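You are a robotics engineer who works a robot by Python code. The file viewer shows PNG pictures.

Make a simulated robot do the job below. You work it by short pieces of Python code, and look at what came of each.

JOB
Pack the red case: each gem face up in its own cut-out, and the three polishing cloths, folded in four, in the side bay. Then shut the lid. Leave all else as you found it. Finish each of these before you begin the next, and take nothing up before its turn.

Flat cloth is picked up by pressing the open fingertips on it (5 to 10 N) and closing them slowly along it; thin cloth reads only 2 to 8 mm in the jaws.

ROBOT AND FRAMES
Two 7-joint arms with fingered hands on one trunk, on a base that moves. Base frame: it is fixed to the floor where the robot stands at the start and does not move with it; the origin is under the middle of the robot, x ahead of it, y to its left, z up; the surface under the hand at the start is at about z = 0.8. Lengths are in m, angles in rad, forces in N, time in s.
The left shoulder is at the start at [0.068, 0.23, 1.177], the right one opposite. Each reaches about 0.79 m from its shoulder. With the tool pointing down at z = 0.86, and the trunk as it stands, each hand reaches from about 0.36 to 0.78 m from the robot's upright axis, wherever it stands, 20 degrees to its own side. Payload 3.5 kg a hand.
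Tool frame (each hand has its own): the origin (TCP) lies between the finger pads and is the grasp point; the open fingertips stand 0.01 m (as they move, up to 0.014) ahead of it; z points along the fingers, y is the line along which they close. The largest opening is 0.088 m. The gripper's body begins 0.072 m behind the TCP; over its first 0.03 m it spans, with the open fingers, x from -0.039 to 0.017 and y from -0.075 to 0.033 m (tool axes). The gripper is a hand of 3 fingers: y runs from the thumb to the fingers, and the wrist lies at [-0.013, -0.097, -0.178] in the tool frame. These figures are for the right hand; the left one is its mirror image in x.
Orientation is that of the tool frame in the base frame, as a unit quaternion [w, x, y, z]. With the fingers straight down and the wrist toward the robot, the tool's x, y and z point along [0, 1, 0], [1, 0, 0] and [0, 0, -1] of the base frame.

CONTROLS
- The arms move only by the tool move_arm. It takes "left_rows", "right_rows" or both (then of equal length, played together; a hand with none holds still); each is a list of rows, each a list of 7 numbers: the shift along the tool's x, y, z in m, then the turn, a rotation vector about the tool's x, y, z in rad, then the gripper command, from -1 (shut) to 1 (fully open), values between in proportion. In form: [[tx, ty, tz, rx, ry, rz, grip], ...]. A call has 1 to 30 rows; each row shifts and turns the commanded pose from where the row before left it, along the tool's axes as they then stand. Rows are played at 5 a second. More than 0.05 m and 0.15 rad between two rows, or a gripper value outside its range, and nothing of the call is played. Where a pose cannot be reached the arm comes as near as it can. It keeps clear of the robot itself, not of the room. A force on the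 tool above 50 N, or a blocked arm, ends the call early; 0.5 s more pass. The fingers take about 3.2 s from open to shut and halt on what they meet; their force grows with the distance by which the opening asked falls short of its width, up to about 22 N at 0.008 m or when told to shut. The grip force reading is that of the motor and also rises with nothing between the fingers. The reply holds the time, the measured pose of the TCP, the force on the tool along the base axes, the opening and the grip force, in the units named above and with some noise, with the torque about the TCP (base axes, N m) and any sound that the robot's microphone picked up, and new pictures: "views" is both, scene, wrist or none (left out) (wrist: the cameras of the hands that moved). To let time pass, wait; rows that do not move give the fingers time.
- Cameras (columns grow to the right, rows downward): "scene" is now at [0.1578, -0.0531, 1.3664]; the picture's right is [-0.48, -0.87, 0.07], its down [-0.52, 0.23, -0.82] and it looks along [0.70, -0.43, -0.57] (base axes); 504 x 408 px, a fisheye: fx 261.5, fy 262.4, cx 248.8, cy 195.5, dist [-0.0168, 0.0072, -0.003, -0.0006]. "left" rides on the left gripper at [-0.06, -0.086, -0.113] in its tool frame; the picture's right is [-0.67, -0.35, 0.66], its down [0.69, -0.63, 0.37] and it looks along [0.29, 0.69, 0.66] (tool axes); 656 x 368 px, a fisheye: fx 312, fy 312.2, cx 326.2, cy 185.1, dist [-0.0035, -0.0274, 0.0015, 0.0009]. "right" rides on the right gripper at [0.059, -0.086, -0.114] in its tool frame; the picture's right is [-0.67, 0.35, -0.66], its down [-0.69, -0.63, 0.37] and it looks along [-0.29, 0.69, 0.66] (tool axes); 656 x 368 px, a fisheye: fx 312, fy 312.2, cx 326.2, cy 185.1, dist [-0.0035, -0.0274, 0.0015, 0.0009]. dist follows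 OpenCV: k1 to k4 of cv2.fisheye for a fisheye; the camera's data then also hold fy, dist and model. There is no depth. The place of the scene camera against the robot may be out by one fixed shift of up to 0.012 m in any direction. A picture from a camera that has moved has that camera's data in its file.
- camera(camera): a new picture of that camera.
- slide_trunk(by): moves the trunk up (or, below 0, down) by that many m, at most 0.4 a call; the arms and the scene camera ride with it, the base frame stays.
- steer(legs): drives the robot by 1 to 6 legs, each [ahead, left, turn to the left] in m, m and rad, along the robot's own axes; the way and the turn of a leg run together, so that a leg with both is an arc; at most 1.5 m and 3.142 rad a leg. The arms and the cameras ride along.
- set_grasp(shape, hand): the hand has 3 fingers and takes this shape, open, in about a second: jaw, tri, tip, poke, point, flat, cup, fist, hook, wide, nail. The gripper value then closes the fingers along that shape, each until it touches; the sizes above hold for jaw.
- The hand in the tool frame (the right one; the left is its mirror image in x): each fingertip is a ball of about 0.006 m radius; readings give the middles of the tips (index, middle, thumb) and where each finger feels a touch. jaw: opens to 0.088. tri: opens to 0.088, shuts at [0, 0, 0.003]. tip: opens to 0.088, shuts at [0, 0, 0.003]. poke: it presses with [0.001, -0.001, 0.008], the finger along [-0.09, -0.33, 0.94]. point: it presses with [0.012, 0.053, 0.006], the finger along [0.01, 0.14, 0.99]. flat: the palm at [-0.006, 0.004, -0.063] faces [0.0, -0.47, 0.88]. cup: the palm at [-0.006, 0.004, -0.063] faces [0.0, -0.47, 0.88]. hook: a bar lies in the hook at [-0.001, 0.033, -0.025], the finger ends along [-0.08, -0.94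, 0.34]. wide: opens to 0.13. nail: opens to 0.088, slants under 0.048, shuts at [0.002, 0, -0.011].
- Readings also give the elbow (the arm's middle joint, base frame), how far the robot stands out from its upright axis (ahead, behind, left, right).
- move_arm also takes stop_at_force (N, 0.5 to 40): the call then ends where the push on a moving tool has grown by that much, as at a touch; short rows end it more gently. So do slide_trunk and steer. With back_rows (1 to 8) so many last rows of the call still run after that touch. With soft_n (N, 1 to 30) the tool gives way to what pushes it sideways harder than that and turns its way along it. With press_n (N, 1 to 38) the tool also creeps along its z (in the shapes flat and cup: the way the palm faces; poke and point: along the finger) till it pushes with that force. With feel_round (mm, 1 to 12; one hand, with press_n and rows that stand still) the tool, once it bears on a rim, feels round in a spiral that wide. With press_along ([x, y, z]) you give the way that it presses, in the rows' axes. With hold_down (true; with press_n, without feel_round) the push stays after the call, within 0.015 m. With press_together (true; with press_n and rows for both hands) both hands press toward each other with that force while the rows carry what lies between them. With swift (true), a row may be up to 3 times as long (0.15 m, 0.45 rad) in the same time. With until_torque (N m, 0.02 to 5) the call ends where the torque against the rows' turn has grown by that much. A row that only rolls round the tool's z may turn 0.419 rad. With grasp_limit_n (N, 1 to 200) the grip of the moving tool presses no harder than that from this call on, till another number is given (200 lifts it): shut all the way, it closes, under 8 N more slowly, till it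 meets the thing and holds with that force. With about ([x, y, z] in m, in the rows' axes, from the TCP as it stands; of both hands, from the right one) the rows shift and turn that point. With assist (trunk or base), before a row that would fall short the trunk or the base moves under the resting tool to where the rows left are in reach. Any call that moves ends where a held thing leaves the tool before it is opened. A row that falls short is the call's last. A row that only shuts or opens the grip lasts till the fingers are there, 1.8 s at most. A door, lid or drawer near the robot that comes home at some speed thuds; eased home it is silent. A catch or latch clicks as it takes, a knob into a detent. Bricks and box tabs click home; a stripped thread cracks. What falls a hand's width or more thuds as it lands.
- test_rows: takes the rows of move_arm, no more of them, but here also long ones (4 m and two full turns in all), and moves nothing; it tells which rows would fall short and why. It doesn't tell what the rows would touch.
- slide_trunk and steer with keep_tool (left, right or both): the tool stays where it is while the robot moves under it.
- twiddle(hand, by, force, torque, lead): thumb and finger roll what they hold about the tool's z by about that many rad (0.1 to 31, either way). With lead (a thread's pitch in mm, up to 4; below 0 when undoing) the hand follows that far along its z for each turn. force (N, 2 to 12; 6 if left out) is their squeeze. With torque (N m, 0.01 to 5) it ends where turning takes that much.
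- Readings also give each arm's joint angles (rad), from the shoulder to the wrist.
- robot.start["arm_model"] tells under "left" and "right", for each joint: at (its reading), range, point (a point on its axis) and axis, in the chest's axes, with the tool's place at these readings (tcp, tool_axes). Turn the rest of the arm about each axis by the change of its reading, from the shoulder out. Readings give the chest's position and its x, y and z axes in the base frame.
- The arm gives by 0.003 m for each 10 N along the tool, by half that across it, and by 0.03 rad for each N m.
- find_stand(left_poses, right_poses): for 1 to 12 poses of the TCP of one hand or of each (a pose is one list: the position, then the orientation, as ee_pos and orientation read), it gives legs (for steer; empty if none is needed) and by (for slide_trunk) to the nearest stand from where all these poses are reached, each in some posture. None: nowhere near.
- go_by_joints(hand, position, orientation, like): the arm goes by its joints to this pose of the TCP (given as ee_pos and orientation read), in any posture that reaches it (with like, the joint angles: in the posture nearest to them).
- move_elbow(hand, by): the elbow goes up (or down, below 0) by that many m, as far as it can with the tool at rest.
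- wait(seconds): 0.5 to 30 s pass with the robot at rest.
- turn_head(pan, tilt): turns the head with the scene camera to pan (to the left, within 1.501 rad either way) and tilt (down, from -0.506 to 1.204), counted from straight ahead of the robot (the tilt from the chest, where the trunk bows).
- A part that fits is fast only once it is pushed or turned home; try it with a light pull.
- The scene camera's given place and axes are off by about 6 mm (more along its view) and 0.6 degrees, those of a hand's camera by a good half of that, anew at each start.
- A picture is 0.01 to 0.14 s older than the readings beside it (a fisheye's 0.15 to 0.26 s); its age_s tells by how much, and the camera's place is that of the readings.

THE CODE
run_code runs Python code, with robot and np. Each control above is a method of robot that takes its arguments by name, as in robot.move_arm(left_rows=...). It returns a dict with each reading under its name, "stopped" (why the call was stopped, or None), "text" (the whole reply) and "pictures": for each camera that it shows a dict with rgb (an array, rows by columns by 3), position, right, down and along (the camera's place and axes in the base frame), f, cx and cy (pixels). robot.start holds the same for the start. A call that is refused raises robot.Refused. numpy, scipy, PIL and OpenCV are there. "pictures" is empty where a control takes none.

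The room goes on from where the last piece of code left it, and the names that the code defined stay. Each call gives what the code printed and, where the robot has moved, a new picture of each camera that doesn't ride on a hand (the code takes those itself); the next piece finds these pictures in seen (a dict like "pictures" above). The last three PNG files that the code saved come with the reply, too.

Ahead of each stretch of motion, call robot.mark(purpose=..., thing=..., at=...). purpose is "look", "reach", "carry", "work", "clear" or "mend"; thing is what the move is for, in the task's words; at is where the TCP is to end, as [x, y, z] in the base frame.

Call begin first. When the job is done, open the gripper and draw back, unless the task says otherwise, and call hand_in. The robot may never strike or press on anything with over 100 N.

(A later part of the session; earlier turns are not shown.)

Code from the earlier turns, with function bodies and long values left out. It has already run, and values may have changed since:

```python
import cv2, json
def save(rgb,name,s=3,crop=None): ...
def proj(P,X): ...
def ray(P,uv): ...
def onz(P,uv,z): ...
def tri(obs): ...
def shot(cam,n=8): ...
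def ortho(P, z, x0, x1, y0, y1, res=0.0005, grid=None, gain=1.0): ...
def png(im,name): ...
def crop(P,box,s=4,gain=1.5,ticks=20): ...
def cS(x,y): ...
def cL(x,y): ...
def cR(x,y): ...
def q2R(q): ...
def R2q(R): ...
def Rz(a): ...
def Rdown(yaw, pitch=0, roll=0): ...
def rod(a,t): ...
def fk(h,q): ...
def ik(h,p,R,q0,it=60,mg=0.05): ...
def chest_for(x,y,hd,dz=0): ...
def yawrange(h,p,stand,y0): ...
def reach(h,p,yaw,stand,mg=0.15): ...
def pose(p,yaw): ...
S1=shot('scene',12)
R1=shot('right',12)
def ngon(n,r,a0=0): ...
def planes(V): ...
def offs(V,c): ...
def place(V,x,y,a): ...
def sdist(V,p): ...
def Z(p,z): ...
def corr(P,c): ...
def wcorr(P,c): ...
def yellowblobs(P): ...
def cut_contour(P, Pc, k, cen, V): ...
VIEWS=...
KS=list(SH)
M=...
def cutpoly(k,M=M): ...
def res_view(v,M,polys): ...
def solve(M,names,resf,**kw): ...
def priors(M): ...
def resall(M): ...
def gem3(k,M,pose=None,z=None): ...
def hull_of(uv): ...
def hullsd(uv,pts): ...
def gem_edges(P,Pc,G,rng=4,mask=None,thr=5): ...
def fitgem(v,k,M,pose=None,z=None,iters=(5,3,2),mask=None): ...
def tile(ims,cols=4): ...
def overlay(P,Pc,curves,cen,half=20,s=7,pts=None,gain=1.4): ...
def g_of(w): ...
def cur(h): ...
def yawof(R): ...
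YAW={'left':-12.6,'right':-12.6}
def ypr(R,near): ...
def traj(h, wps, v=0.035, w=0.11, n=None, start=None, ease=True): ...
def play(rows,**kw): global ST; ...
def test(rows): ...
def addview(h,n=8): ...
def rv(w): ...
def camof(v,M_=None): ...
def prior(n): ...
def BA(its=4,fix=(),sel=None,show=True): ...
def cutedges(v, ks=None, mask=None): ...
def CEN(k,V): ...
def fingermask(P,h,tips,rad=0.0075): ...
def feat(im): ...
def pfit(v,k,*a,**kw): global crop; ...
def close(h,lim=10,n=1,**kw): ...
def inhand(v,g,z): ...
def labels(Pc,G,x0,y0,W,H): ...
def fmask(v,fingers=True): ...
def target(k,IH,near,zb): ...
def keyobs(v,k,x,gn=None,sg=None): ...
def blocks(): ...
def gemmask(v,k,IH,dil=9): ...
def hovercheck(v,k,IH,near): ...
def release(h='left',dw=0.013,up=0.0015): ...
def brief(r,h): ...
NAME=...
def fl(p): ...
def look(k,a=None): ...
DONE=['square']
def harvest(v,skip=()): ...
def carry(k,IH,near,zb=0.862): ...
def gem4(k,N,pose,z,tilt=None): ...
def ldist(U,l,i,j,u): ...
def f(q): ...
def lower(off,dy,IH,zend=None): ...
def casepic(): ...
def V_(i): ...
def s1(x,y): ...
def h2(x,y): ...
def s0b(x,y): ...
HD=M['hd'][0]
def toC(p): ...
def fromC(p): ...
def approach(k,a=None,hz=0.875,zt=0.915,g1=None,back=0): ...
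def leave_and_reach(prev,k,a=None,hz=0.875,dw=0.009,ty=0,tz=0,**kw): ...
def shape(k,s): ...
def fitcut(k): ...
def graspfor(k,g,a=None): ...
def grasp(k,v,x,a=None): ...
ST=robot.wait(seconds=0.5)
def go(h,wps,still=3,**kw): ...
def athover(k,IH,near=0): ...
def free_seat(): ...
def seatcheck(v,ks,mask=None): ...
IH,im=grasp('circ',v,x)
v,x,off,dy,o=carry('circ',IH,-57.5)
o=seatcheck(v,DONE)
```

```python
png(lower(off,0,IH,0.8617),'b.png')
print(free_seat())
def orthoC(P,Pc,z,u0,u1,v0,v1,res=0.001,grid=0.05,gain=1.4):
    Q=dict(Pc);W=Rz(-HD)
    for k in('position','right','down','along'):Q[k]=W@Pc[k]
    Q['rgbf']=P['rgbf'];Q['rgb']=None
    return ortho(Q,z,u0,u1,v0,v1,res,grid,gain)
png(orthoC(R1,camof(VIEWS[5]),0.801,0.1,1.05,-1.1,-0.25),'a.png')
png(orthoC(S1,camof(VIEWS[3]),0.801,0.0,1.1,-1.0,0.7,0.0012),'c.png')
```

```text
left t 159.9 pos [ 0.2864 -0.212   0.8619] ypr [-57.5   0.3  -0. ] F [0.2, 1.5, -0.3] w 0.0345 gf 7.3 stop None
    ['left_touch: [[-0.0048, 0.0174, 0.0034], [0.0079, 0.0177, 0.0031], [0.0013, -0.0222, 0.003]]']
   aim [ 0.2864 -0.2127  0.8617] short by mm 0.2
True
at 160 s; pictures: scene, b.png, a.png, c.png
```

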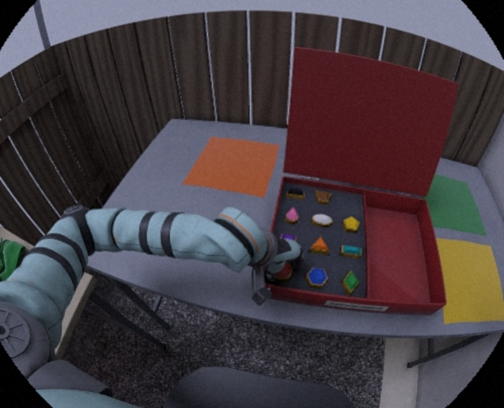

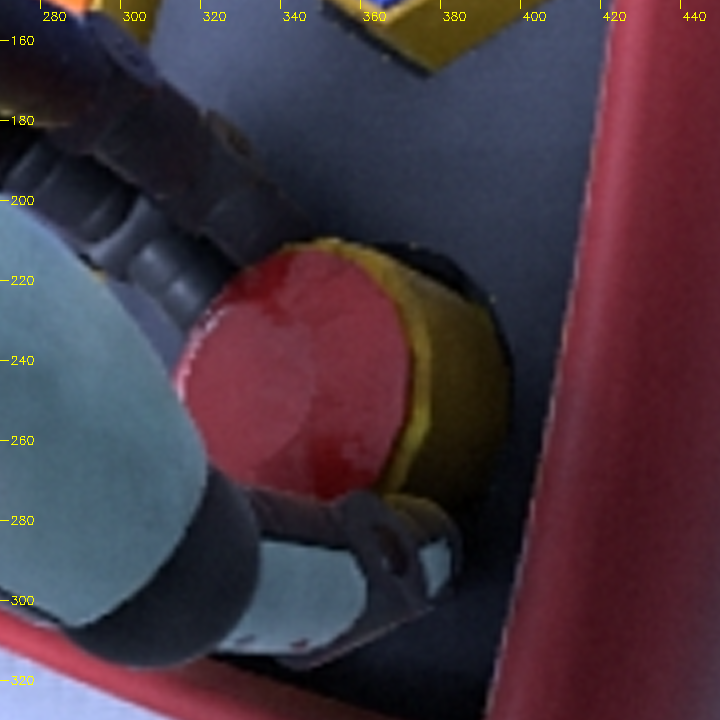

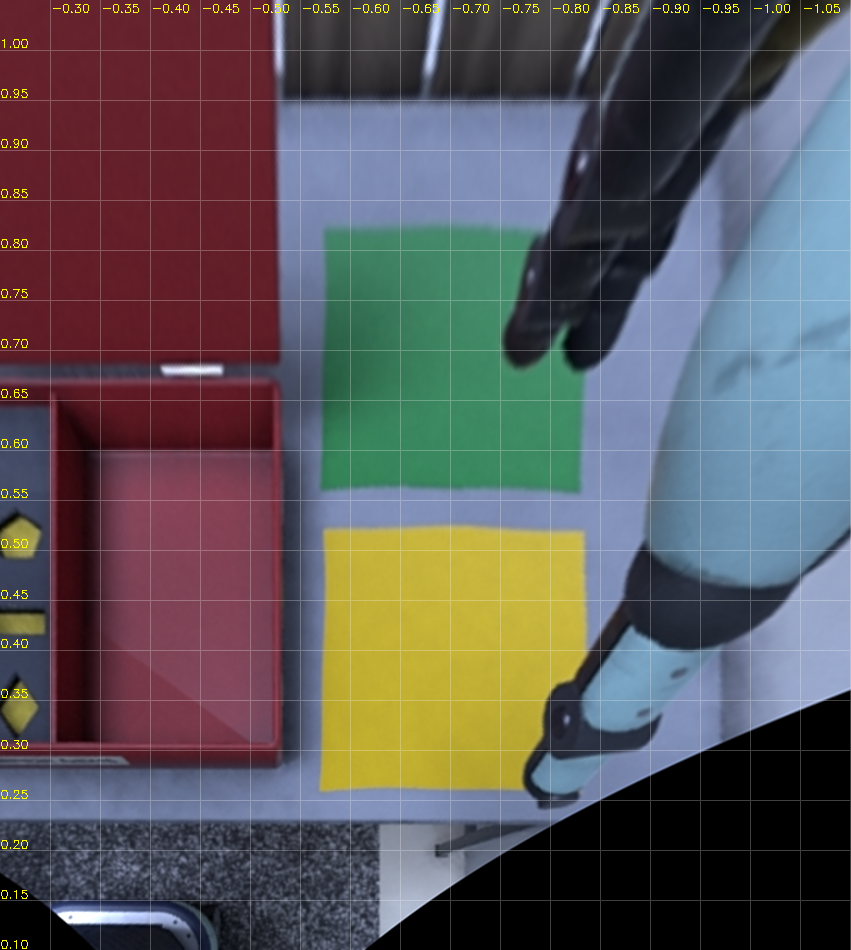

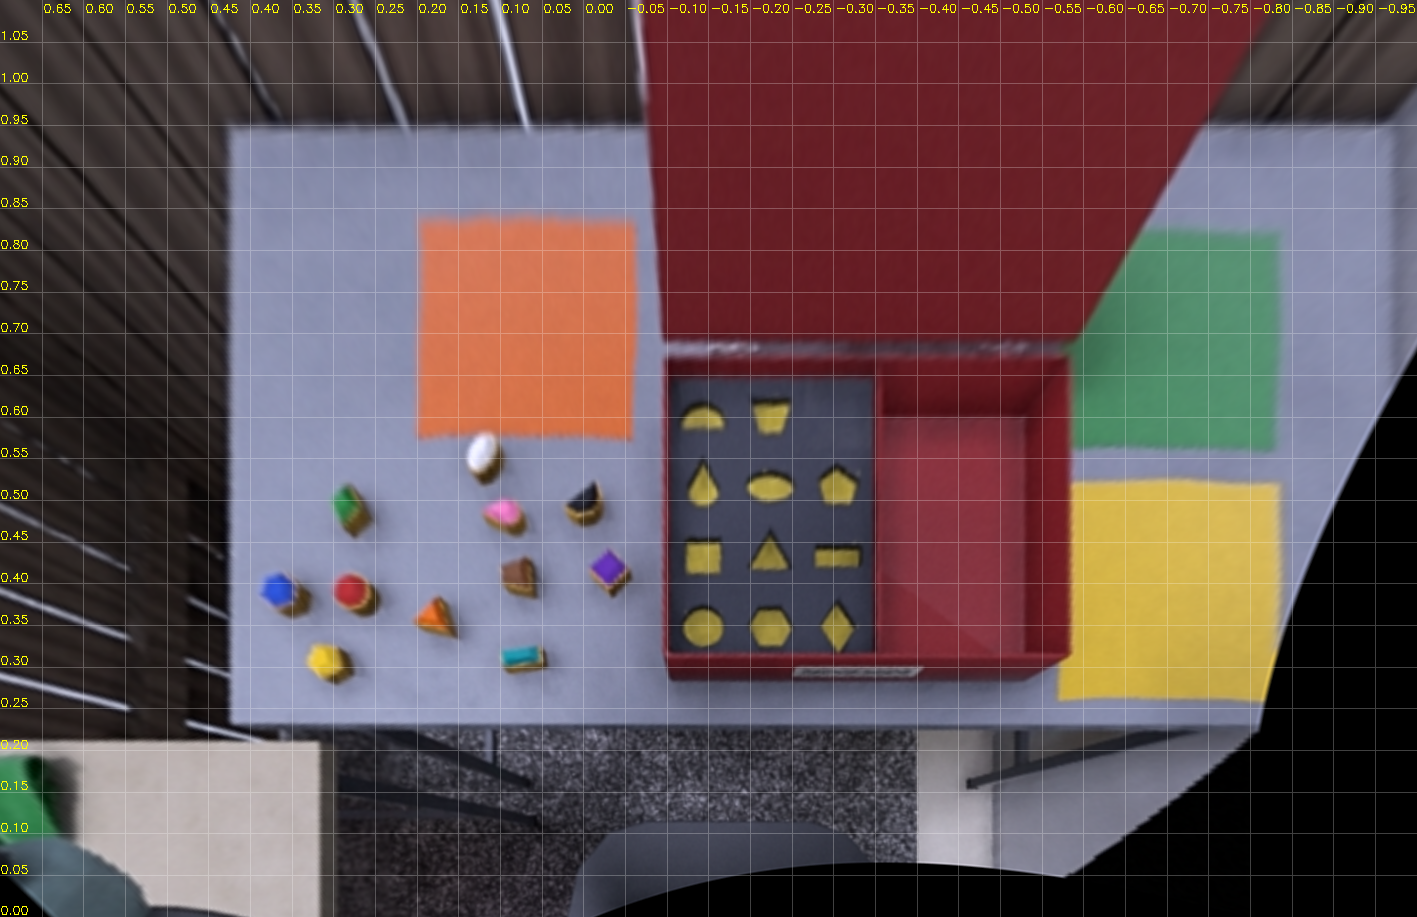

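```python
HD=M['hd'][0];HDd=np.rad2deg(HD)
def C(u,v,z):return fromC([u,v,z])
def W(u,v,z,y,g=None):
    y=np.r_[y,0,0][:3].astype(float);y[0]+=HDd;return (C(u,v,z),y,g)
def where(h):
    p,R=cur(h);y=ypr(R,YAW[h]);y[0]-=HDd;return toC(p),y
def traj2(wl,wr,still=0,n=None,**kw):
    N=max(len(traj('left',wl,**kw)[0]),len(traj('right',wr,**kw)[0]),n or 0)
    while True:
        a,Ba=traj('left',wl,n=N,**kw);b,Bb=traj('right',wr,n=N,**kw)
        if len(a)==len(b):break
        N=max(len(a),len(b))
    return {'left':a+[[0.,0,0,0,0,0,a[-1][6]]]*still,'right':b+[[0.,0,0,0,0,0,b[-1][6]]]*still},Ba,Bb
print(where('left'),where('right'),toC([*ST['robot x, y, heading'][:2],0]),toC(ST['right_elbow']))
g1=g_of(ST['left_grip_width']+.008);gp=g_of(.05)
wl=[W(.326,-.145,.888,-45,g1),W(.35,-.11,.92,-45,g1),W(.57,.14,.89,-36,gp),W(.6134,.171,.835,-35,gp)]
wr=[W(.36,-.36,1.06,15,None),W(.49,-.12,.95,30,gp),W(.585,-.035,.885,35,gp),W(.6114,-.029,.835,35,gp)]
rows,Ba,Bb=traj2(wl,wr,v=.04);print(len(rows['left']));print(test({h:rows[h]+[[0,0,.026,0,0,0,0]] for h in rows}))
for a,b in zip(Ba,Bb):print(toC(a[:3]),toC(b[:3]))
```

```text
(array([ 0.3255, -0.145 ,  0.8619]), array([-44.9875,   0.2521,  -0.0458])) (array([ 0.2296, -0.5978,  1.1888]), array([-0.4209, -0.1611,  0.0182])) [-0.0784 -0.166   0.    ] [-0.0714 -0.7041  1.185 ]
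23
left hand would fall short: row 24 (row 24: the arm is stretched; short by 0.008 m and 0.0 rad; the last pose is in reach with the trunk moved by -0.1 m; with assist the robot looks for a place from which the rows are in reach)
right hand would fall short: row 12, 13, 14, 15, 16, 17, 18, 19, 20, 21, 22, 23, 24 (row 12: joint 1, 2 at its end (1 is at the shoulder); short by 0.041 m and 0.035 rad; the last pose is in reach with the trunk moved by -0.2 m; with assist the robot looks for a place from which the rows are in reach)
left fingertips at the last pose, as now bent (base frame): [[0.648, 0.014, 0.807], [0.659, 0.022, 0.807], [0.62, 0.053, 0.807]]
right fingertips at the last pose, as now bent (base frame): [[0.632, -0.136, 0.806], [0.639, -0.149, 0.805], [0.543, -0.179, 0.807]]
[ 0.3256 -0.1451  0.8712] [ 0.2355 -0.5871  1.1826]
[ 0.3261 -0.145   0.889 ] [ 0.2487 -0.5631  1.1687]
[ 0.3337 -0.1338  0.9076] [ 0.2649 -0.5337  1.152 ]
[ 0.347  -0.1142  0.9194] [ 0.2812 -0.5041  1.1355]
[ 0.3593 -0.0976  0.9199] [ 0.2975 -0.4744  1.1194]
[ 0.3725 -0.0803  0.9196] [ 0.3138 -0.4446  1.1034]
[ 0.3865 -0.0622  0.919 ] [ 0.3301 -0.4148  1.0878]
[ 0.4013 -0.0435  0.9182] [ 0.3465 -0.3848  1.0724]
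[ 0.4166 -0.0243  0.917 ] [ 0.3629 -0.3546  1.0574]
[ 0.4324 -0.005   0.9156] [ 0.3787 -0.3235  1.0429]
[0.4486 0.0144 0.9139] [ 0.3939 -0.2914  1.0291]
[0.465  0.0335 0.9118] [ 0.409  -0.2589  1.0155]
[0.4814 0.0522 0.9095] [ 0.4244 -0.2266  1.0022]
[0.4978 0.0703 0.9069] [ 0.4405 -0.1952  0.9886]
[0.514  0.0875 0.9039] [ 0.4576 -0.1652  0.9747]
[0.5299 0.1036 0.9006] [ 0.4764 -0.1372  0.9602]
[0.5453 0.1184 0.8969] [ 0.4973 -0.1115  0.9449]
[0.5602 0.1318 0.893 ] [ 0.5222 -0.0836  0.9301]
[0.5743 0.1434 0.888 ] [ 0.5489 -0.0575  0.9144]
[0.5877 0.1537 0.8749] [ 0.5742 -0.0392  0.8957]
[0.6007 0.1628 0.8555] [ 0.5951 -0.0327  0.8706]
[0.6099 0.1688 0.8404] [ 0.6074 -0.0299  0.8452]
[0.6134 0.171  0.835 ] [ 0.6114 -0.029   0.835 ]
at 160 s; pictures: scene
```

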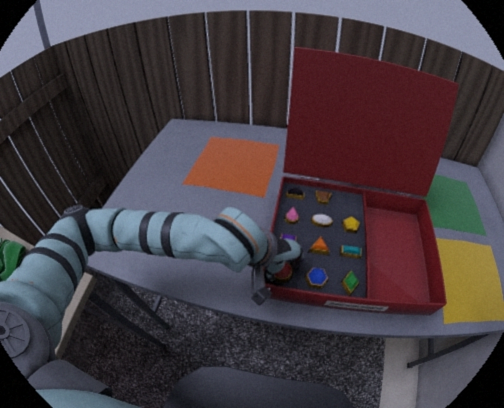

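```python
def standC(u,v,hd,dz=0):p=C(u,v,0);return (p[0],p[1],hd+HDd,dz)
QL=np.array([1.196,1.077,-1.429,1.916,1.115,-0.724,0.756])
print(fk('left',QL)[0],fk('right',QL)[0],fk('right',QL*[1,1,1,1,1,1,-1])[0]);print(fk('left',QL)[1]);print(fk('right',QL)[1]);print(fk('right',QL*[1,1,1,1,1,1,-1])[1])
def reachC(h,u,v,z,y,stand,q0=None,mg=0.1):
    c,A=chest_for(*stand);y=np.r_[y,0,0][:3].astype(float);y[0]+=HDd
    q,e=ik(h,A.T@(C(u,v,z)-c),A.T@Rdown(*y),QL if q0 is None else q0,80,mg);pts=fk(h,q)[2]@A.T+c
    return e,q,np.array([toC(p) for p in pts])
for st_ in[(-.01,-.02,0),(-.03,-.02,0),(-.02,0,0)]:
    print(st_)
    for h,ps in(('left',[(.6134,.171,.809,-35),(.37,.171,.85,-35),(.47,.171,.92,-35),(.5,.17,.81,-90)]),('right',[(.6114,-.029,.809,35),(.37,-.029,.85,35),(.47,-.029,.92,35),(.52,.05,.81,60),(.52,-.43,.83,0),(.35,-.43,.83,0),(.35,-.43,.98,0)])):
        for p in ps:
            e,q,pts=reachC(h,*p,standC(*st_));print('  ',h,p,round(e,4),q.round(2),pts[3].round(2))
```

```text
[ 0.5086  0.1349 -0.2667] [ 0.5086 -0.1339 -0.2667] [ 0.5453 -0.154  -0.2522]
[[ 0.7119  0.688   0.1407]
 [ 0.6954 -0.7186 -0.004 ]
 [ 0.0984  0.1006 -0.99  ]]
[[-0.7116  0.6883  0.1407]
 [ 0.6955  0.7185  0.0025]
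 [-0.0993  0.0996 -0.9901]]
[[-0.5061 -0.2286  0.8317]
 [-0.5304  0.8428 -0.0911]
 [-0.6801 -0.4873 -0.5478]]
(-0.01, -0.02, 0)
   left (0.6134, 0.171, 0.809, -35) 0.0001 [ 1.33  0.89 -1.5   1.27  1.63 -0.59  0.25] [0.32 0.37 1.1 ]
   left (0.37, 0.171, 0.85, -35) 0.0 [ 1.01  1.39 -1.33  2.4   0.84 -0.94  1.24] [0.2  0.49 1.13]
   left (0.47, 0.171, 0.92, -35) 0.0 [ 1.34  1.35 -1.36  2.11  1.34 -0.88  0.9 ] [0.24 0.46 1.17]
   left (0.5, 0.17, 0.81, -90) 0.0 [ 1.23  1.02 -1.4   1.43  2.4  -0.99 -0.99] [0.29 0.41 1.1 ]
   right (0.6114, -0.029, 0.809, 35) 0.0001 [ 1.37  0.49 -1.4   1.12  1.32 -0.79  0.69] [ 0.35 -0.29  1.07]
   right (0.37, -0.029, 0.85, 35) 0.0 [ 1.17  0.73 -1.35  2.23  0.97 -1.52  1.66] [ 0.32 -0.38  1.05]
   right (0.47, -0.029, 0.92, 35) 0.0003 [ 1.45  0.8  -1.32  1.97  1.25 -1.27  1.37] [ 0.34 -0.37  1.13]
   right (0.52, 0.05, 0.81, 60) 0.0001 [ 1.41  0.45 -1.47  1.32  1.43 -0.74  0.42] [ 0.35 -0.28  1.08]
   right (0.52, -0.43, 0.83, 0) 0.0001 [ 1.03  1.47 -1.35  1.69  1.14 -0.62  1.03] [ 0.19 -0.53  1.15]
   right (0.35, -0.43, 0.83, 0) 0.0003 [ 0.6   1.88 -1.24  2.25  0.41 -0.55  1.71] [ 0.09 -0.55  1.22]
   right (0.35, -0.43, 0.98, 0) 0.0001 [ 0.97  2.26 -1.2   2.39  1.41 -0.55  0.95] [ 0.01 -0.51  1.3 ]
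(-0.03, -0.02, 0)
   left (0.6134, 0.171, 0.809, -35) 0.0001 [ 1.34  0.83 -1.5   1.14  1.76 -0.6   0.11] [0.31 0.36 1.1 ]
   left (0.37, 0.171, 0.85, -35) 0.0 [ 1.05  1.37 -1.34  2.33  0.89 -0.91  1.19] [0.19 0.48 1.13]
   left (0.47, 0.171, 0.92, -35) 0.0 [ 1.37  1.31 -1.38  2.03  1.38 -0.86  0.84] [0.23 0.46 1.17]
   left (0.5, 0.17, 0.81, -90) 0.0 [ 1.23  0.96 -1.38  1.31  2.44 -1.06 -1.01] [0.28 0.4  1.09]
   right (0.6114, -0.029, 0.809, 35) 0.0003 [ 1.39  0.43 -1.4   0.97  1.43 -0.76  0.55] [ 0.33 -0.28  1.07]
   right (0.37, -0.029, 0.85, 35) 0.0 [ 1.2   0.74 -1.35  2.17  0.98 -1.45  1.6 ] [ 0.3  -0.38  1.06]
   right (0.47, -0.029, 0.92, 35) 0.0002 [ 1.46  0.79 -1.33  1.89  1.27 -1.22  1.3 ] [ 0.32 -0.37  1.13]
   right (0.52, 0.05, 0.81, 60) 0.0001 [ 1.42  0.41 -1.47  1.21  1.54 -0.72  0.29] [ 0.34 -0.27  1.08]
   right (0.52, -0.43, 0.83, 0) 0.0001 [ 1.07  1.42 -1.36  1.61  1.21 -0.62  0.96] [ 0.18 -0.52  1.14]
   right (0.35, -0.43, 0.83, 0) 0.0001 [ 0.66  1.83 -1.24  2.2   0.53 -0.56  1.61] [ 0.08 -0.55  1.21]
   right (0.35, -0.43, 0.98, 0) 0.0001 [ 1.07  2.17 -1.25  2.34  1.45 -0.64  0.95] [ 0.01 -0.52  1.28]
(-0.02, 0, 0)
   left (0.6134, 0.171, 0.809, -35) 0.0001 [ 1.34  0.82 -1.49  1.21  1.63 -0.61  0.26] [0.32 0.38 1.1 ]
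   left (0.37, 0.171, 0.85, -35) 0.0 [ 1.04  1.31 -1.33  2.36  0.87 -1.01  1.28] [0.21 0.5  1.12]
   left (0.47, 0.171, 0.92, -35) 0.0 [ 1.36  1.27 -1.36  2.07  1.33 -0.92  0.95] [0.25 0.47 1.17]
   left (0.5, 0.17, 0.81, -90) 0.0002 [ 1.25  0.95 -1.41  1.38  2.39 -1.   -0.96] [0.29 0.42 1.1 ]
   right (0.6114, -0.029, 0.809, 35) 0.0001 [ 1.38  0.51 -1.42  1.09  1.38 -0.76  0.6 ] [ 0.34 -0.28  1.08]
   right (0.37, -0.029, 0.85, 35) 0.0 [ 1.17  0.81 -1.35  2.24  0.96 -1.44  1.6 ] [ 0.3  -0.38  1.06]
   right (0.47, -0.029, 0.92, 35) 0.0001 [ 1.44  0.86 -1.33  1.96  1.26 -1.21  1.31] [ 0.32 -0.37  1.14]
   right (0.52, 0.05, 0.81, 60) 0.0001 [ 1.41  0.49 -1.48  1.32  1.49 -0.71  0.34] [ 0.34 -0.27  1.08]
   right (0.52, -0.43, 0.83, 0) 0.0001 [ 1.06  1.46 -1.38  1.6   1.25 -0.57  0.89] [ 0.18 -0.51  1.15]
   right (0.35, -0.43, 0.83, 0) 0.0002 [ 0.63  1.88 -1.26  2.17  0.45 -0.46  1.63] [ 0.08 -0.53  1.22]
   right (0.35, -0.43, 0.98, 0) 0.0003 [ 1.01  2.23 -1.25  2.31  1.51 -0.54  0.81] [ 0.01 -0.5   1.29]
at 160 s; pictures: none, as the robot has not moved
```

```python
robot.mark(purpose='clear',thing=NAME['circ'],at=fl(C(.36,-.09,.925)))
play({'left':[[0,0,0,0,0,0,g1]]});DONE.append('circ')
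go('left',[W(.326,-.145,.888,-45,g1),W(.36,-.09,.925,-42,gp)],still=0)
robot.mark(purpose='reach',thing='orange polishing cloth',at=fl(C(.6134,.171,.81)))
ST=robot.steer(legs=[[0.058,0.156,0]]);print(ST['stopped'],toC([*ST['robot x, y, heading'][:2],0]),ST['robot x, y, heading'],where('left'),where('right'))
ST=robot.wait(seconds=0.5)
def sceneview(n=8):
    P=shot('scene',n);return P,corr(P,M['scene'])
P,Pc=sceneview();png(crop(P,(250,150,504,380),5,1.5),'a.png');png(orthoC(P,Pc,.801,.2,1.0,-.6,.5),'b.png')
```

```text
left t 160.9 pos [ 0.2864 -0.2119  0.8621] ypr [-57.5   0.3  -0. ] F [0.0, 1.7, -0.1] w 0.0414 gf 0.1 stop None
left t 162.2 pos [ 0.3325 -0.1663  0.9243] ypr [-54.8  -0.2   0.3] F [-1.4, -0.2, -1.0] w 0.0499 gf 0.1 stop None
None [-0.0136 -0.0115  0.    ] [-0.0158, -0.0083, -0.226] (array([0.4185, 0.0647, 0.9249]), array([-42.3422,  -0.2131,   0.2932])) (array([ 0.287 , -0.4428,  1.1888]), array([-0.4209, -0.1611,  0.0182]))
at 165 s; pictures: scene, a.png, b.png
```

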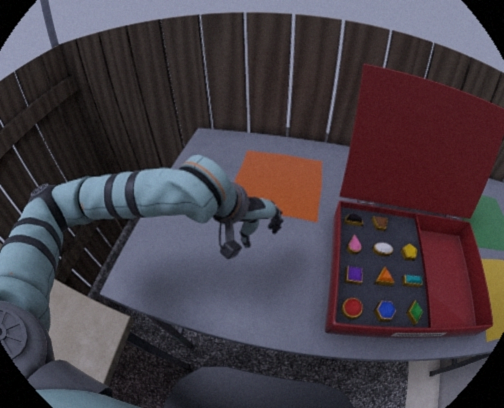

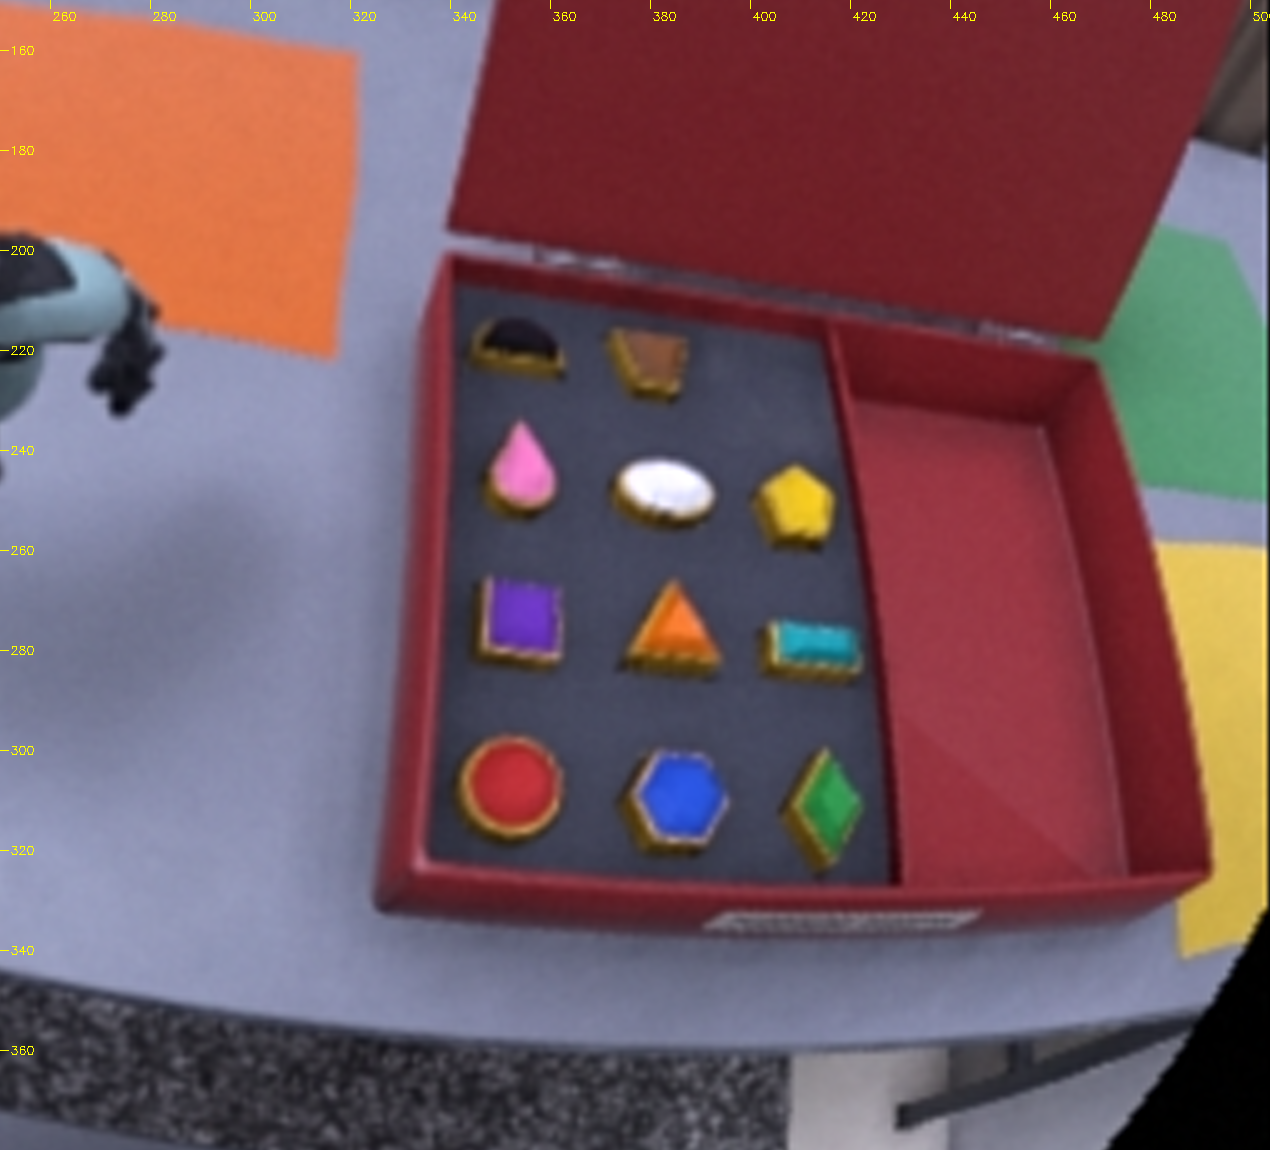

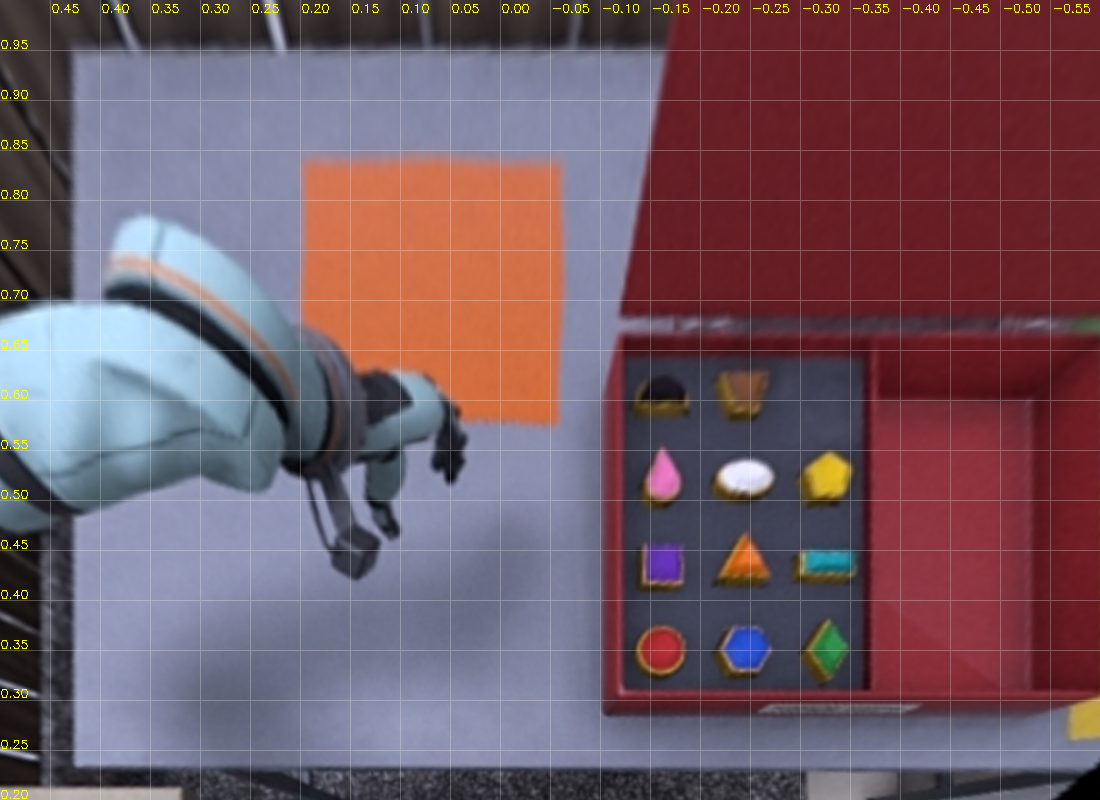

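```python
vs=dict(P=P,cam='scene',stand=2,id=len(VIEWS),cut={},gem={});M['v%d'%vs['id']]=np.zeros(6);VIEWS.append(vs)
zb=M['zf'][0]-M['dep'][0];ims=[];o=[]
for k in KS:
    x,rms,im=pfit(vs,k,np.r_[M['c_'+k],HD],zb,search=.002,its=9);ims.append(im);o.append((x[:2]-M['c_'+k])*1e3);print(k,o[-1].round(1),np.rad2deg(x[2]-HD).round(1))
print(np.mean(o,0));png(tile(ims,4),'a.png')
print(ST['left_joint angles'],ST['right_joint angles'])
e,q,pts=reachC('right',.44,-.2,1.0,25,standC(-.018,-.011,0),q0=[1.45,.8,-1.32,1.97,1.25,-1.27,1.37]);print(e,q,pts[3])
q0=np.array(ST['right_joint angles']);c,A=np.array(ST['chest position']),np.array(ST['chest axes']).T
for s in np.linspace(0,1,8):
    p,R,pts,_=fk('right',q0+(q-q0)*s);print(toC(A@p+c),toC(A@pts[3]+c),toC(A@pts[5]+c),(A@R)[:,2])
```

```text
half [ 6.2 -3. ] -0.8
trap [ 6.3 -4.3] 9.9
drop [ 5.  -1.7] 1.3
oval [ 3.1 -1.5] -7.6
square [ 2.6 -1.7] -0.2
rect [ 3.3 -3.8] 0.2
tri [ 5.3 -1.1] 0.2
diam [ 3.9 -2.8] 2.6
circ [ 3.4 -1.1] 0.0
hex [ 3.1 -2.4] 0.0
pent [ 6.  -4.5] 1.2
[ 4.3917 -2.55  ]
[1.079, 0.96, -0.963, 2.208, 1.319, -1.412, 1.108] [-0.6, 1.538, 1.504, 2.11, 2.431, -1.991, 1.098]
1.0129761589807363e-05 [ 1.4291  1.4516 -1.2013  2.2653  1.5249 -1.1681  1.1878] [ 0.2119 -0.4984  1.2056]
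[ 0.2861 -0.4416  1.1882] [-0.014  -0.548   1.1854] [ 0.1886 -0.4533  1.3657] [ 0.003  -0.0015 -1.0001]
[ 0.3238 -0.4218  1.1496] [ 0.015  -0.5524  1.1612] [ 0.2273 -0.4502  1.3257] [ 0.0177  0.0858 -0.9962]
[ 0.3607 -0.3889  1.1154] [ 0.0501 -0.5527  1.1447] [ 0.2664 -0.4316  1.2899] [ 0.0214  0.1455 -0.9892]
[ 0.3926 -0.3466  1.0864] [ 0.0882 -0.5488  1.1376] [ 0.3015 -0.3999  1.2596] [ 0.016   0.1744 -0.9846]
[ 0.4163 -0.3003  1.0616] [ 0.1262 -0.5408  1.1407] [ 0.3288 -0.3601  1.2346] [ 0.0063  0.1714 -0.9852]
[ 0.4308 -0.2571  1.0397] [ 0.1607 -0.5297  1.154 ] [ 0.3463 -0.3186  1.2136] [-0.0019  0.1382 -0.9905]
[ 0.4371 -0.2236  1.0194] [ 0.1887 -0.5164  1.1765] [ 0.3544 -0.2823  1.1951] [-0.0044  0.0788 -0.9969]
[ 0.4379 -0.2052  1.0008] [ 0.2078 -0.5022  1.2063] [ 0.355  -0.257   1.1786] [ 0.0006 -0.0004 -1.0001]
at 165 s; pictures: a.png
```

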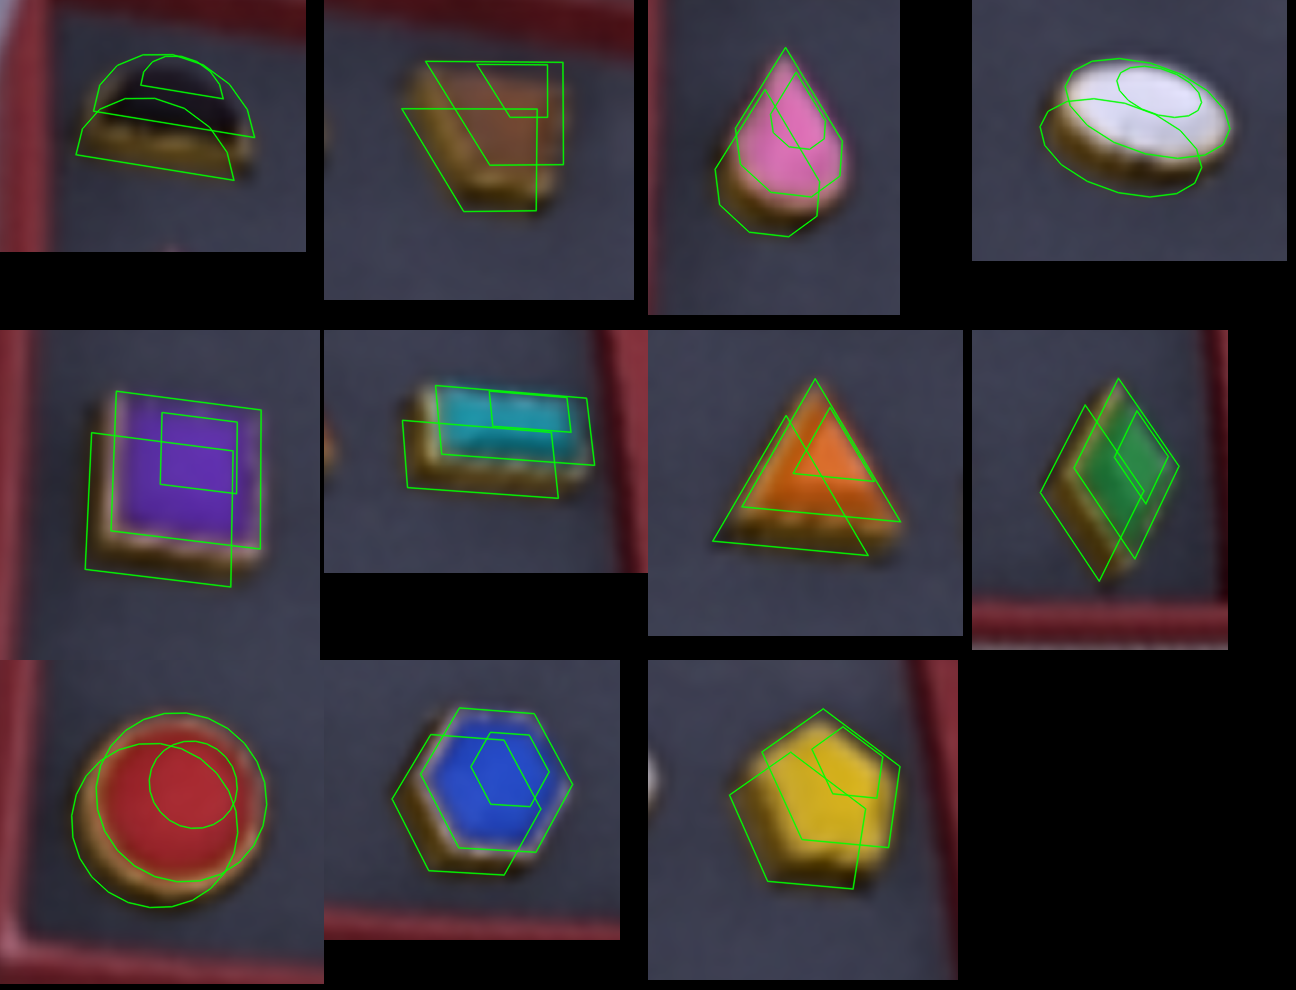

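```python
e,q,pts=reachC('right',.44,-.17,0.99,27,standC(-.018,-.011,0),q0=[1.3,.8,-1.1,2.1,1.25,-1.4,1.37]);print(q,pts[3])
robot.mark(purpose='reach',thing='orange polishing cloth',at=fl(C(.6114,-.029,.81)))
ST=robot.go_by_joints(hand='right',position=fl(C(.44,-.17,.99)),orientation=[float(a) for a in R2q(Rdown(27+HDd))],like=[float(a) for a in q]);YAW['right']=27+HDd
brief(ST,'right');print(ST['right_joint angles'],toC(ST['right_elbow']))
wl=[W(.56,.145,.895,-36,gp),W(.6134,.171,.835,-35,gp)]
wr=[W(.56,-.055,.91,34,gp),W(.6114,-.029,.835,35,gp)]
rows,Ba,Bb=traj2(wl,wr,v=.03,still=2);print(len(rows['left']));print(test({h:rows[h]+[[0,0,.026,0,0,0,0]] for h in rows}))
P=shot('right',6);png(crop(P,(0,0,656,368),2,1.3),'a.png')
```

```text
[ 1.2397  1.29   -0.9708  2.2524  1.5125 -1.3573  1.242 ] [ 0.2379 -0.4854  1.1577]
right t 168.6 pos [ 0.393  -0.2611  0.9899] ypr [14.4 -0.2  0.1] F [0.4, 1.1, -0.6] w 0.0879 gf 0.1 stop None
[1.234, 1.267, -0.972, 2.248, 1.496, -1.365, 1.253] [ 0.2378 -0.4861  1.155 ]
13
every row is in reach
left fingertips at the last pose, as now bent (base frame): [[0.652, 0.009, 0.805], [0.663, 0.018, 0.805], [0.615, 0.057, 0.806]]
right fingertips at the last pose, as now bent (base frame): [[0.633, -0.137, 0.806], [0.639, -0.15, 0.805], [0.544, -0.18, 0.807]]
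at 169 s; pictures: scene, a.png
```

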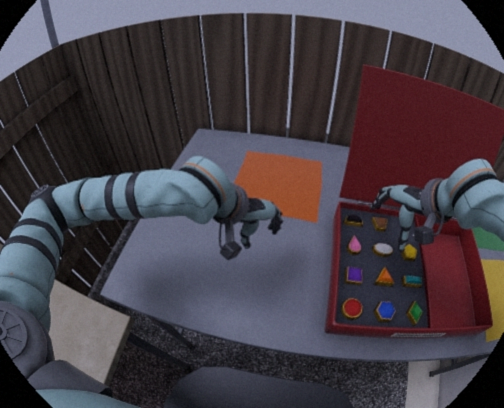

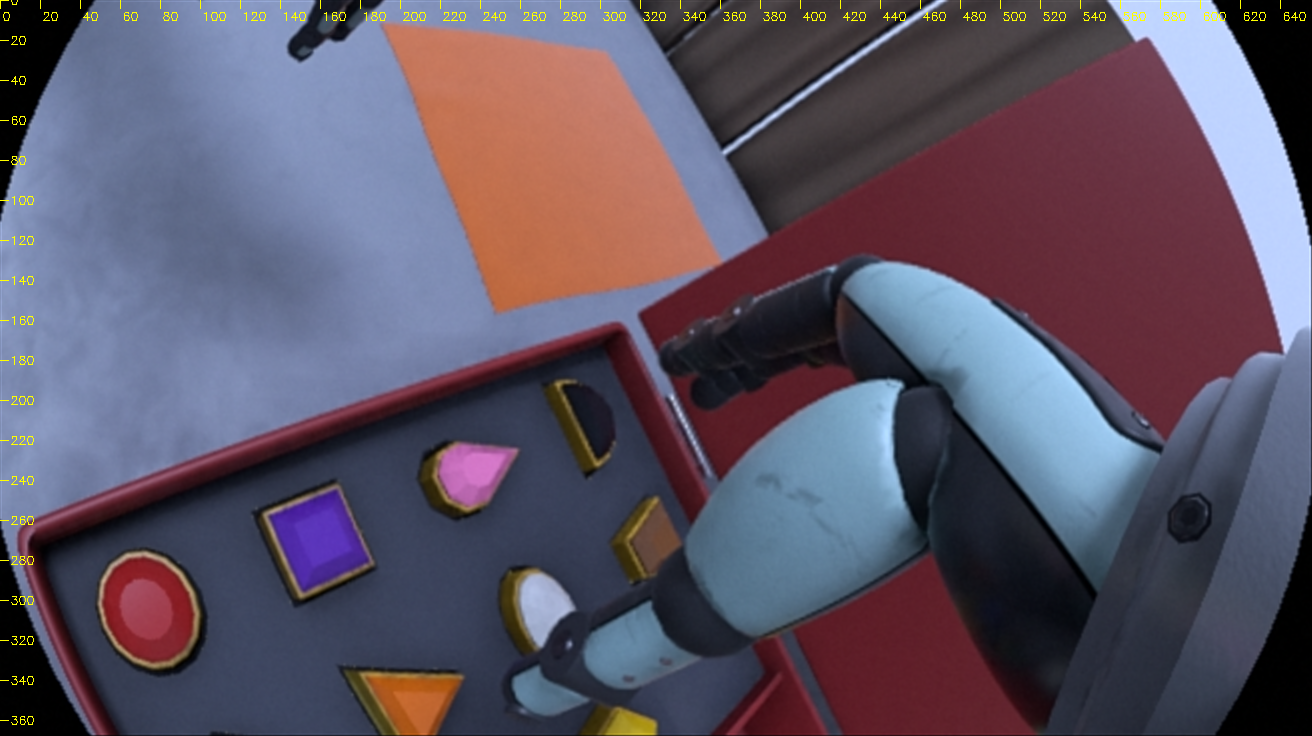

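```python
r=play(rows)
print(where('left'),where('right'),ST['left_fingertips'],ST['right_fingertips'],toC(ST['left_elbow']),toC(ST['right_elbow']))
def handview(h,n=6):
    P=shot(h,n);return P,corr(P,M[h])
def tipsC(h):
    p,R=cur(h);return np.array([toC(p+R@np.array(t)) for t in ST[h+'_fingertips']])
def show_tips(h,z=.801,box=None,res=.0004):
    P,Pc=handview(h);t=tipsC(h);c=t.mean(0);box=box or (c[0]-.12,c[0]+.12,c[1]-.12,c[1]+.12);im=orthoC(P,Pc,z,*box,res,.02)
    for q in t:cv2.circle(im,(int((box[3]-q[1])/res),int((box[1]-q[0])/res)),int(.005/res),(0,255,255),1)
    return im,P
a,PL=show_tips('left');b,PR=show_tips('right');png(tile([a,b],2),'a.png');png(tile([crop(PL,(0,0,656,368),1,1.3,0),crop(PR,(0,0,656,368),1,1.3,0)],2),'b.png')
```

```text
left t 171.3 pos [0.6356 0.0345 0.8352] ypr [-47.7   0.    0.3] F [-1.7, 1.7, -0.1] w 0.0499 gf 0.1 stop None
right t 171.3 pos [ 0.5895 -0.1602  0.8341] ypr [22.7  0.4  0. ] F [-0.1, 1.2, -0.2] w 0.0501 gf 0.1 stop None
(array([0.6131, 0.1712, 0.8352]), array([-35.2025,   0.0242,   0.255 ])) (array([ 0.6102, -0.0289,  0.8341]), array([35.1756,  0.4133,  0.0002])) [[-0.0043, 0.0305, 0.0041], [0.0092, 0.0313, 0.0037], [0.0, -0.0308, 0.0033]] [[0.0052, 0.0309, 0.0033], [-0.0096, 0.031, 0.0027], [0.0001, -0.0316, 0.0034]] [0.2902 0.3777 1.041 ] [ 0.332  -0.2921  1.049 ]
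at 171 s; pictures: scene, a.png, b.png
```

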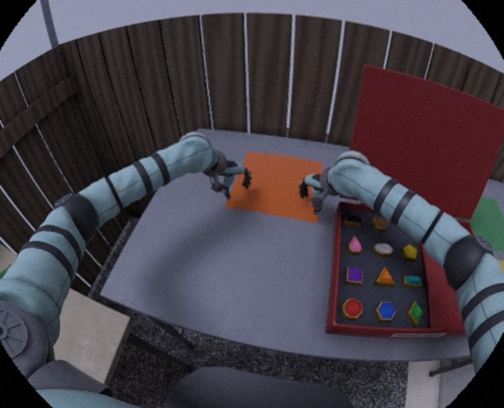

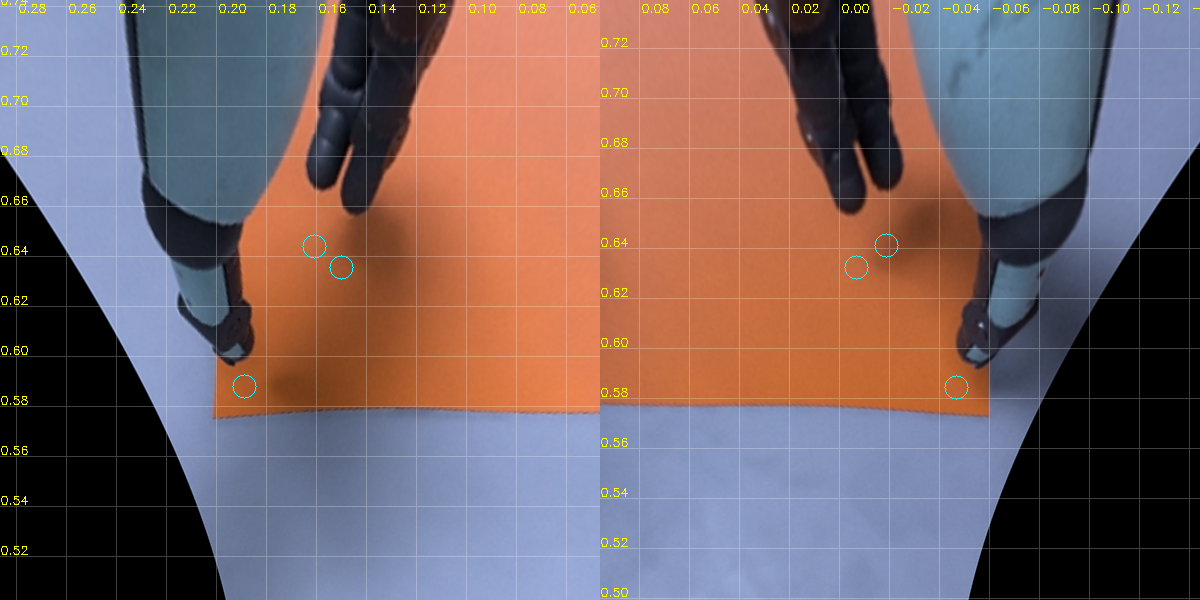

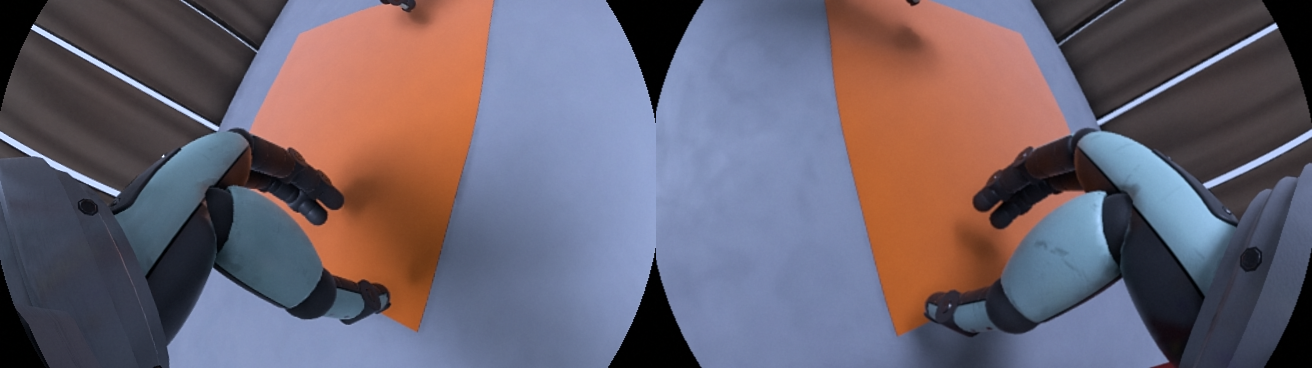

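```python
def both(row,hs=('left','right')):return {h:[list(map(float,r)) for r in row] for h in hs}
r=play({h:[[0,0,(cur(h)[0][2]-.8145)*f,0,0,0,gp] for f in(.45,.35,.2)] for h in('left','right')})
robot.mark(purpose='work',thing='orange polishing cloth',at=fl(C(.63,.157,.81)))
r=play(both([[0,0,0,0,0,0,gp]]*4),press_n=6,grasp_limit_n=200)
print(ST['left_fingertips'],ST['right_fingertips'])
n=11;gs=np.linspace(gp,-1,n+1)[1:]
r=play(both([[0,.024/n,0,0,0,0,g] for g in gs]+[[0,0,0,0,0,0,-1]]),press_n=6)
print(ST['left_fingertips'],ST['right_fingertips'])
def handpics(name='a.png',box=(130,60,530,368),s=2,gain=1.4):
    PL=shot('left',4);PR=shot('right',4);png(tile([crop(PL,(box[0]+60,box[1],box[2]+60,box[3]),s,gain,0),crop(PR,(656-box[2]-60,box[1],656-box[0]-60,box[3]),s,gain,0)],2),name);return PL,PR
handpics()
```

```text
left t 172.4 pos [0.6355 0.0346 0.8143] ypr [-47.7   0.    0.3] F [-0.6, 0.1, -1.1] w 0.0499 gf 0.0 stop None
right t 172.4 pos [ 0.5897 -0.1606  0.8143] ypr [22.6  0.4 -0. ] F [0.6, -0.1, -0.4] w 0.0501 gf 0.1 stop None
left t 173.3 pos [0.6355 0.034  0.8103] ypr [-47.7  -0.2   0.3] F [0.1, 1.3, 6.3] w 0.0501 gf 0.0 stop None
right t 173.3 pos [ 0.5897 -0.1601  0.8098] ypr [22.6  0.1 -0.1] F [0.0, -1.0, 7.4] w 0.0504 gf 0.1 stop None
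[[-0.0043, 0.0305, 0.0041], [0.0088, 0.0314, 0.0024], [0.0001, -0.0311, 0.0029]] [[0.0052, 0.0309, 0.0033], [-0.0096, 0.031, 0.0027], [0.0001, -0.0316, 0.0034]]
left t 175.6 pos [0.647  0.0218 0.8086] ypr [-47.7  -0.1   0.3] F [-1.1, 0.8, -1.9] w 0.0103 gf 22.0 stop stopped in row 9 (right hand): the held thing left the tool; the commanded pose is now the measured one
    ['stopped in row 9 (right hand): the held thing left the tool; the commanded pose is now the measured one']
right t 175.6 pos [ 0.6056 -0.1543  0.8089] ypr [22.6  0.3 -0. ] F [-0.6, 2.1, 1.3] w 0.0122 gf 21.9 stop stopped in row 9 (right hand): the held thing left the tool; the commanded pose is now the measured one
    ['stopped in row 9 (right hand): the held thing left the tool; the commanded pose is now the measured one']
[[-0.0064, 0.0078, 0.001], [0.009, 0.0059, 0.0002], [-0.0009, 0.0048, -0.003]] [[0.0046, 0.0097, 0.0027], [-0.0089, 0.0119, 0.0019], [-0.0004, -0.0081, 0.0014]]
at 176 s; pictures: scene, a.png
```

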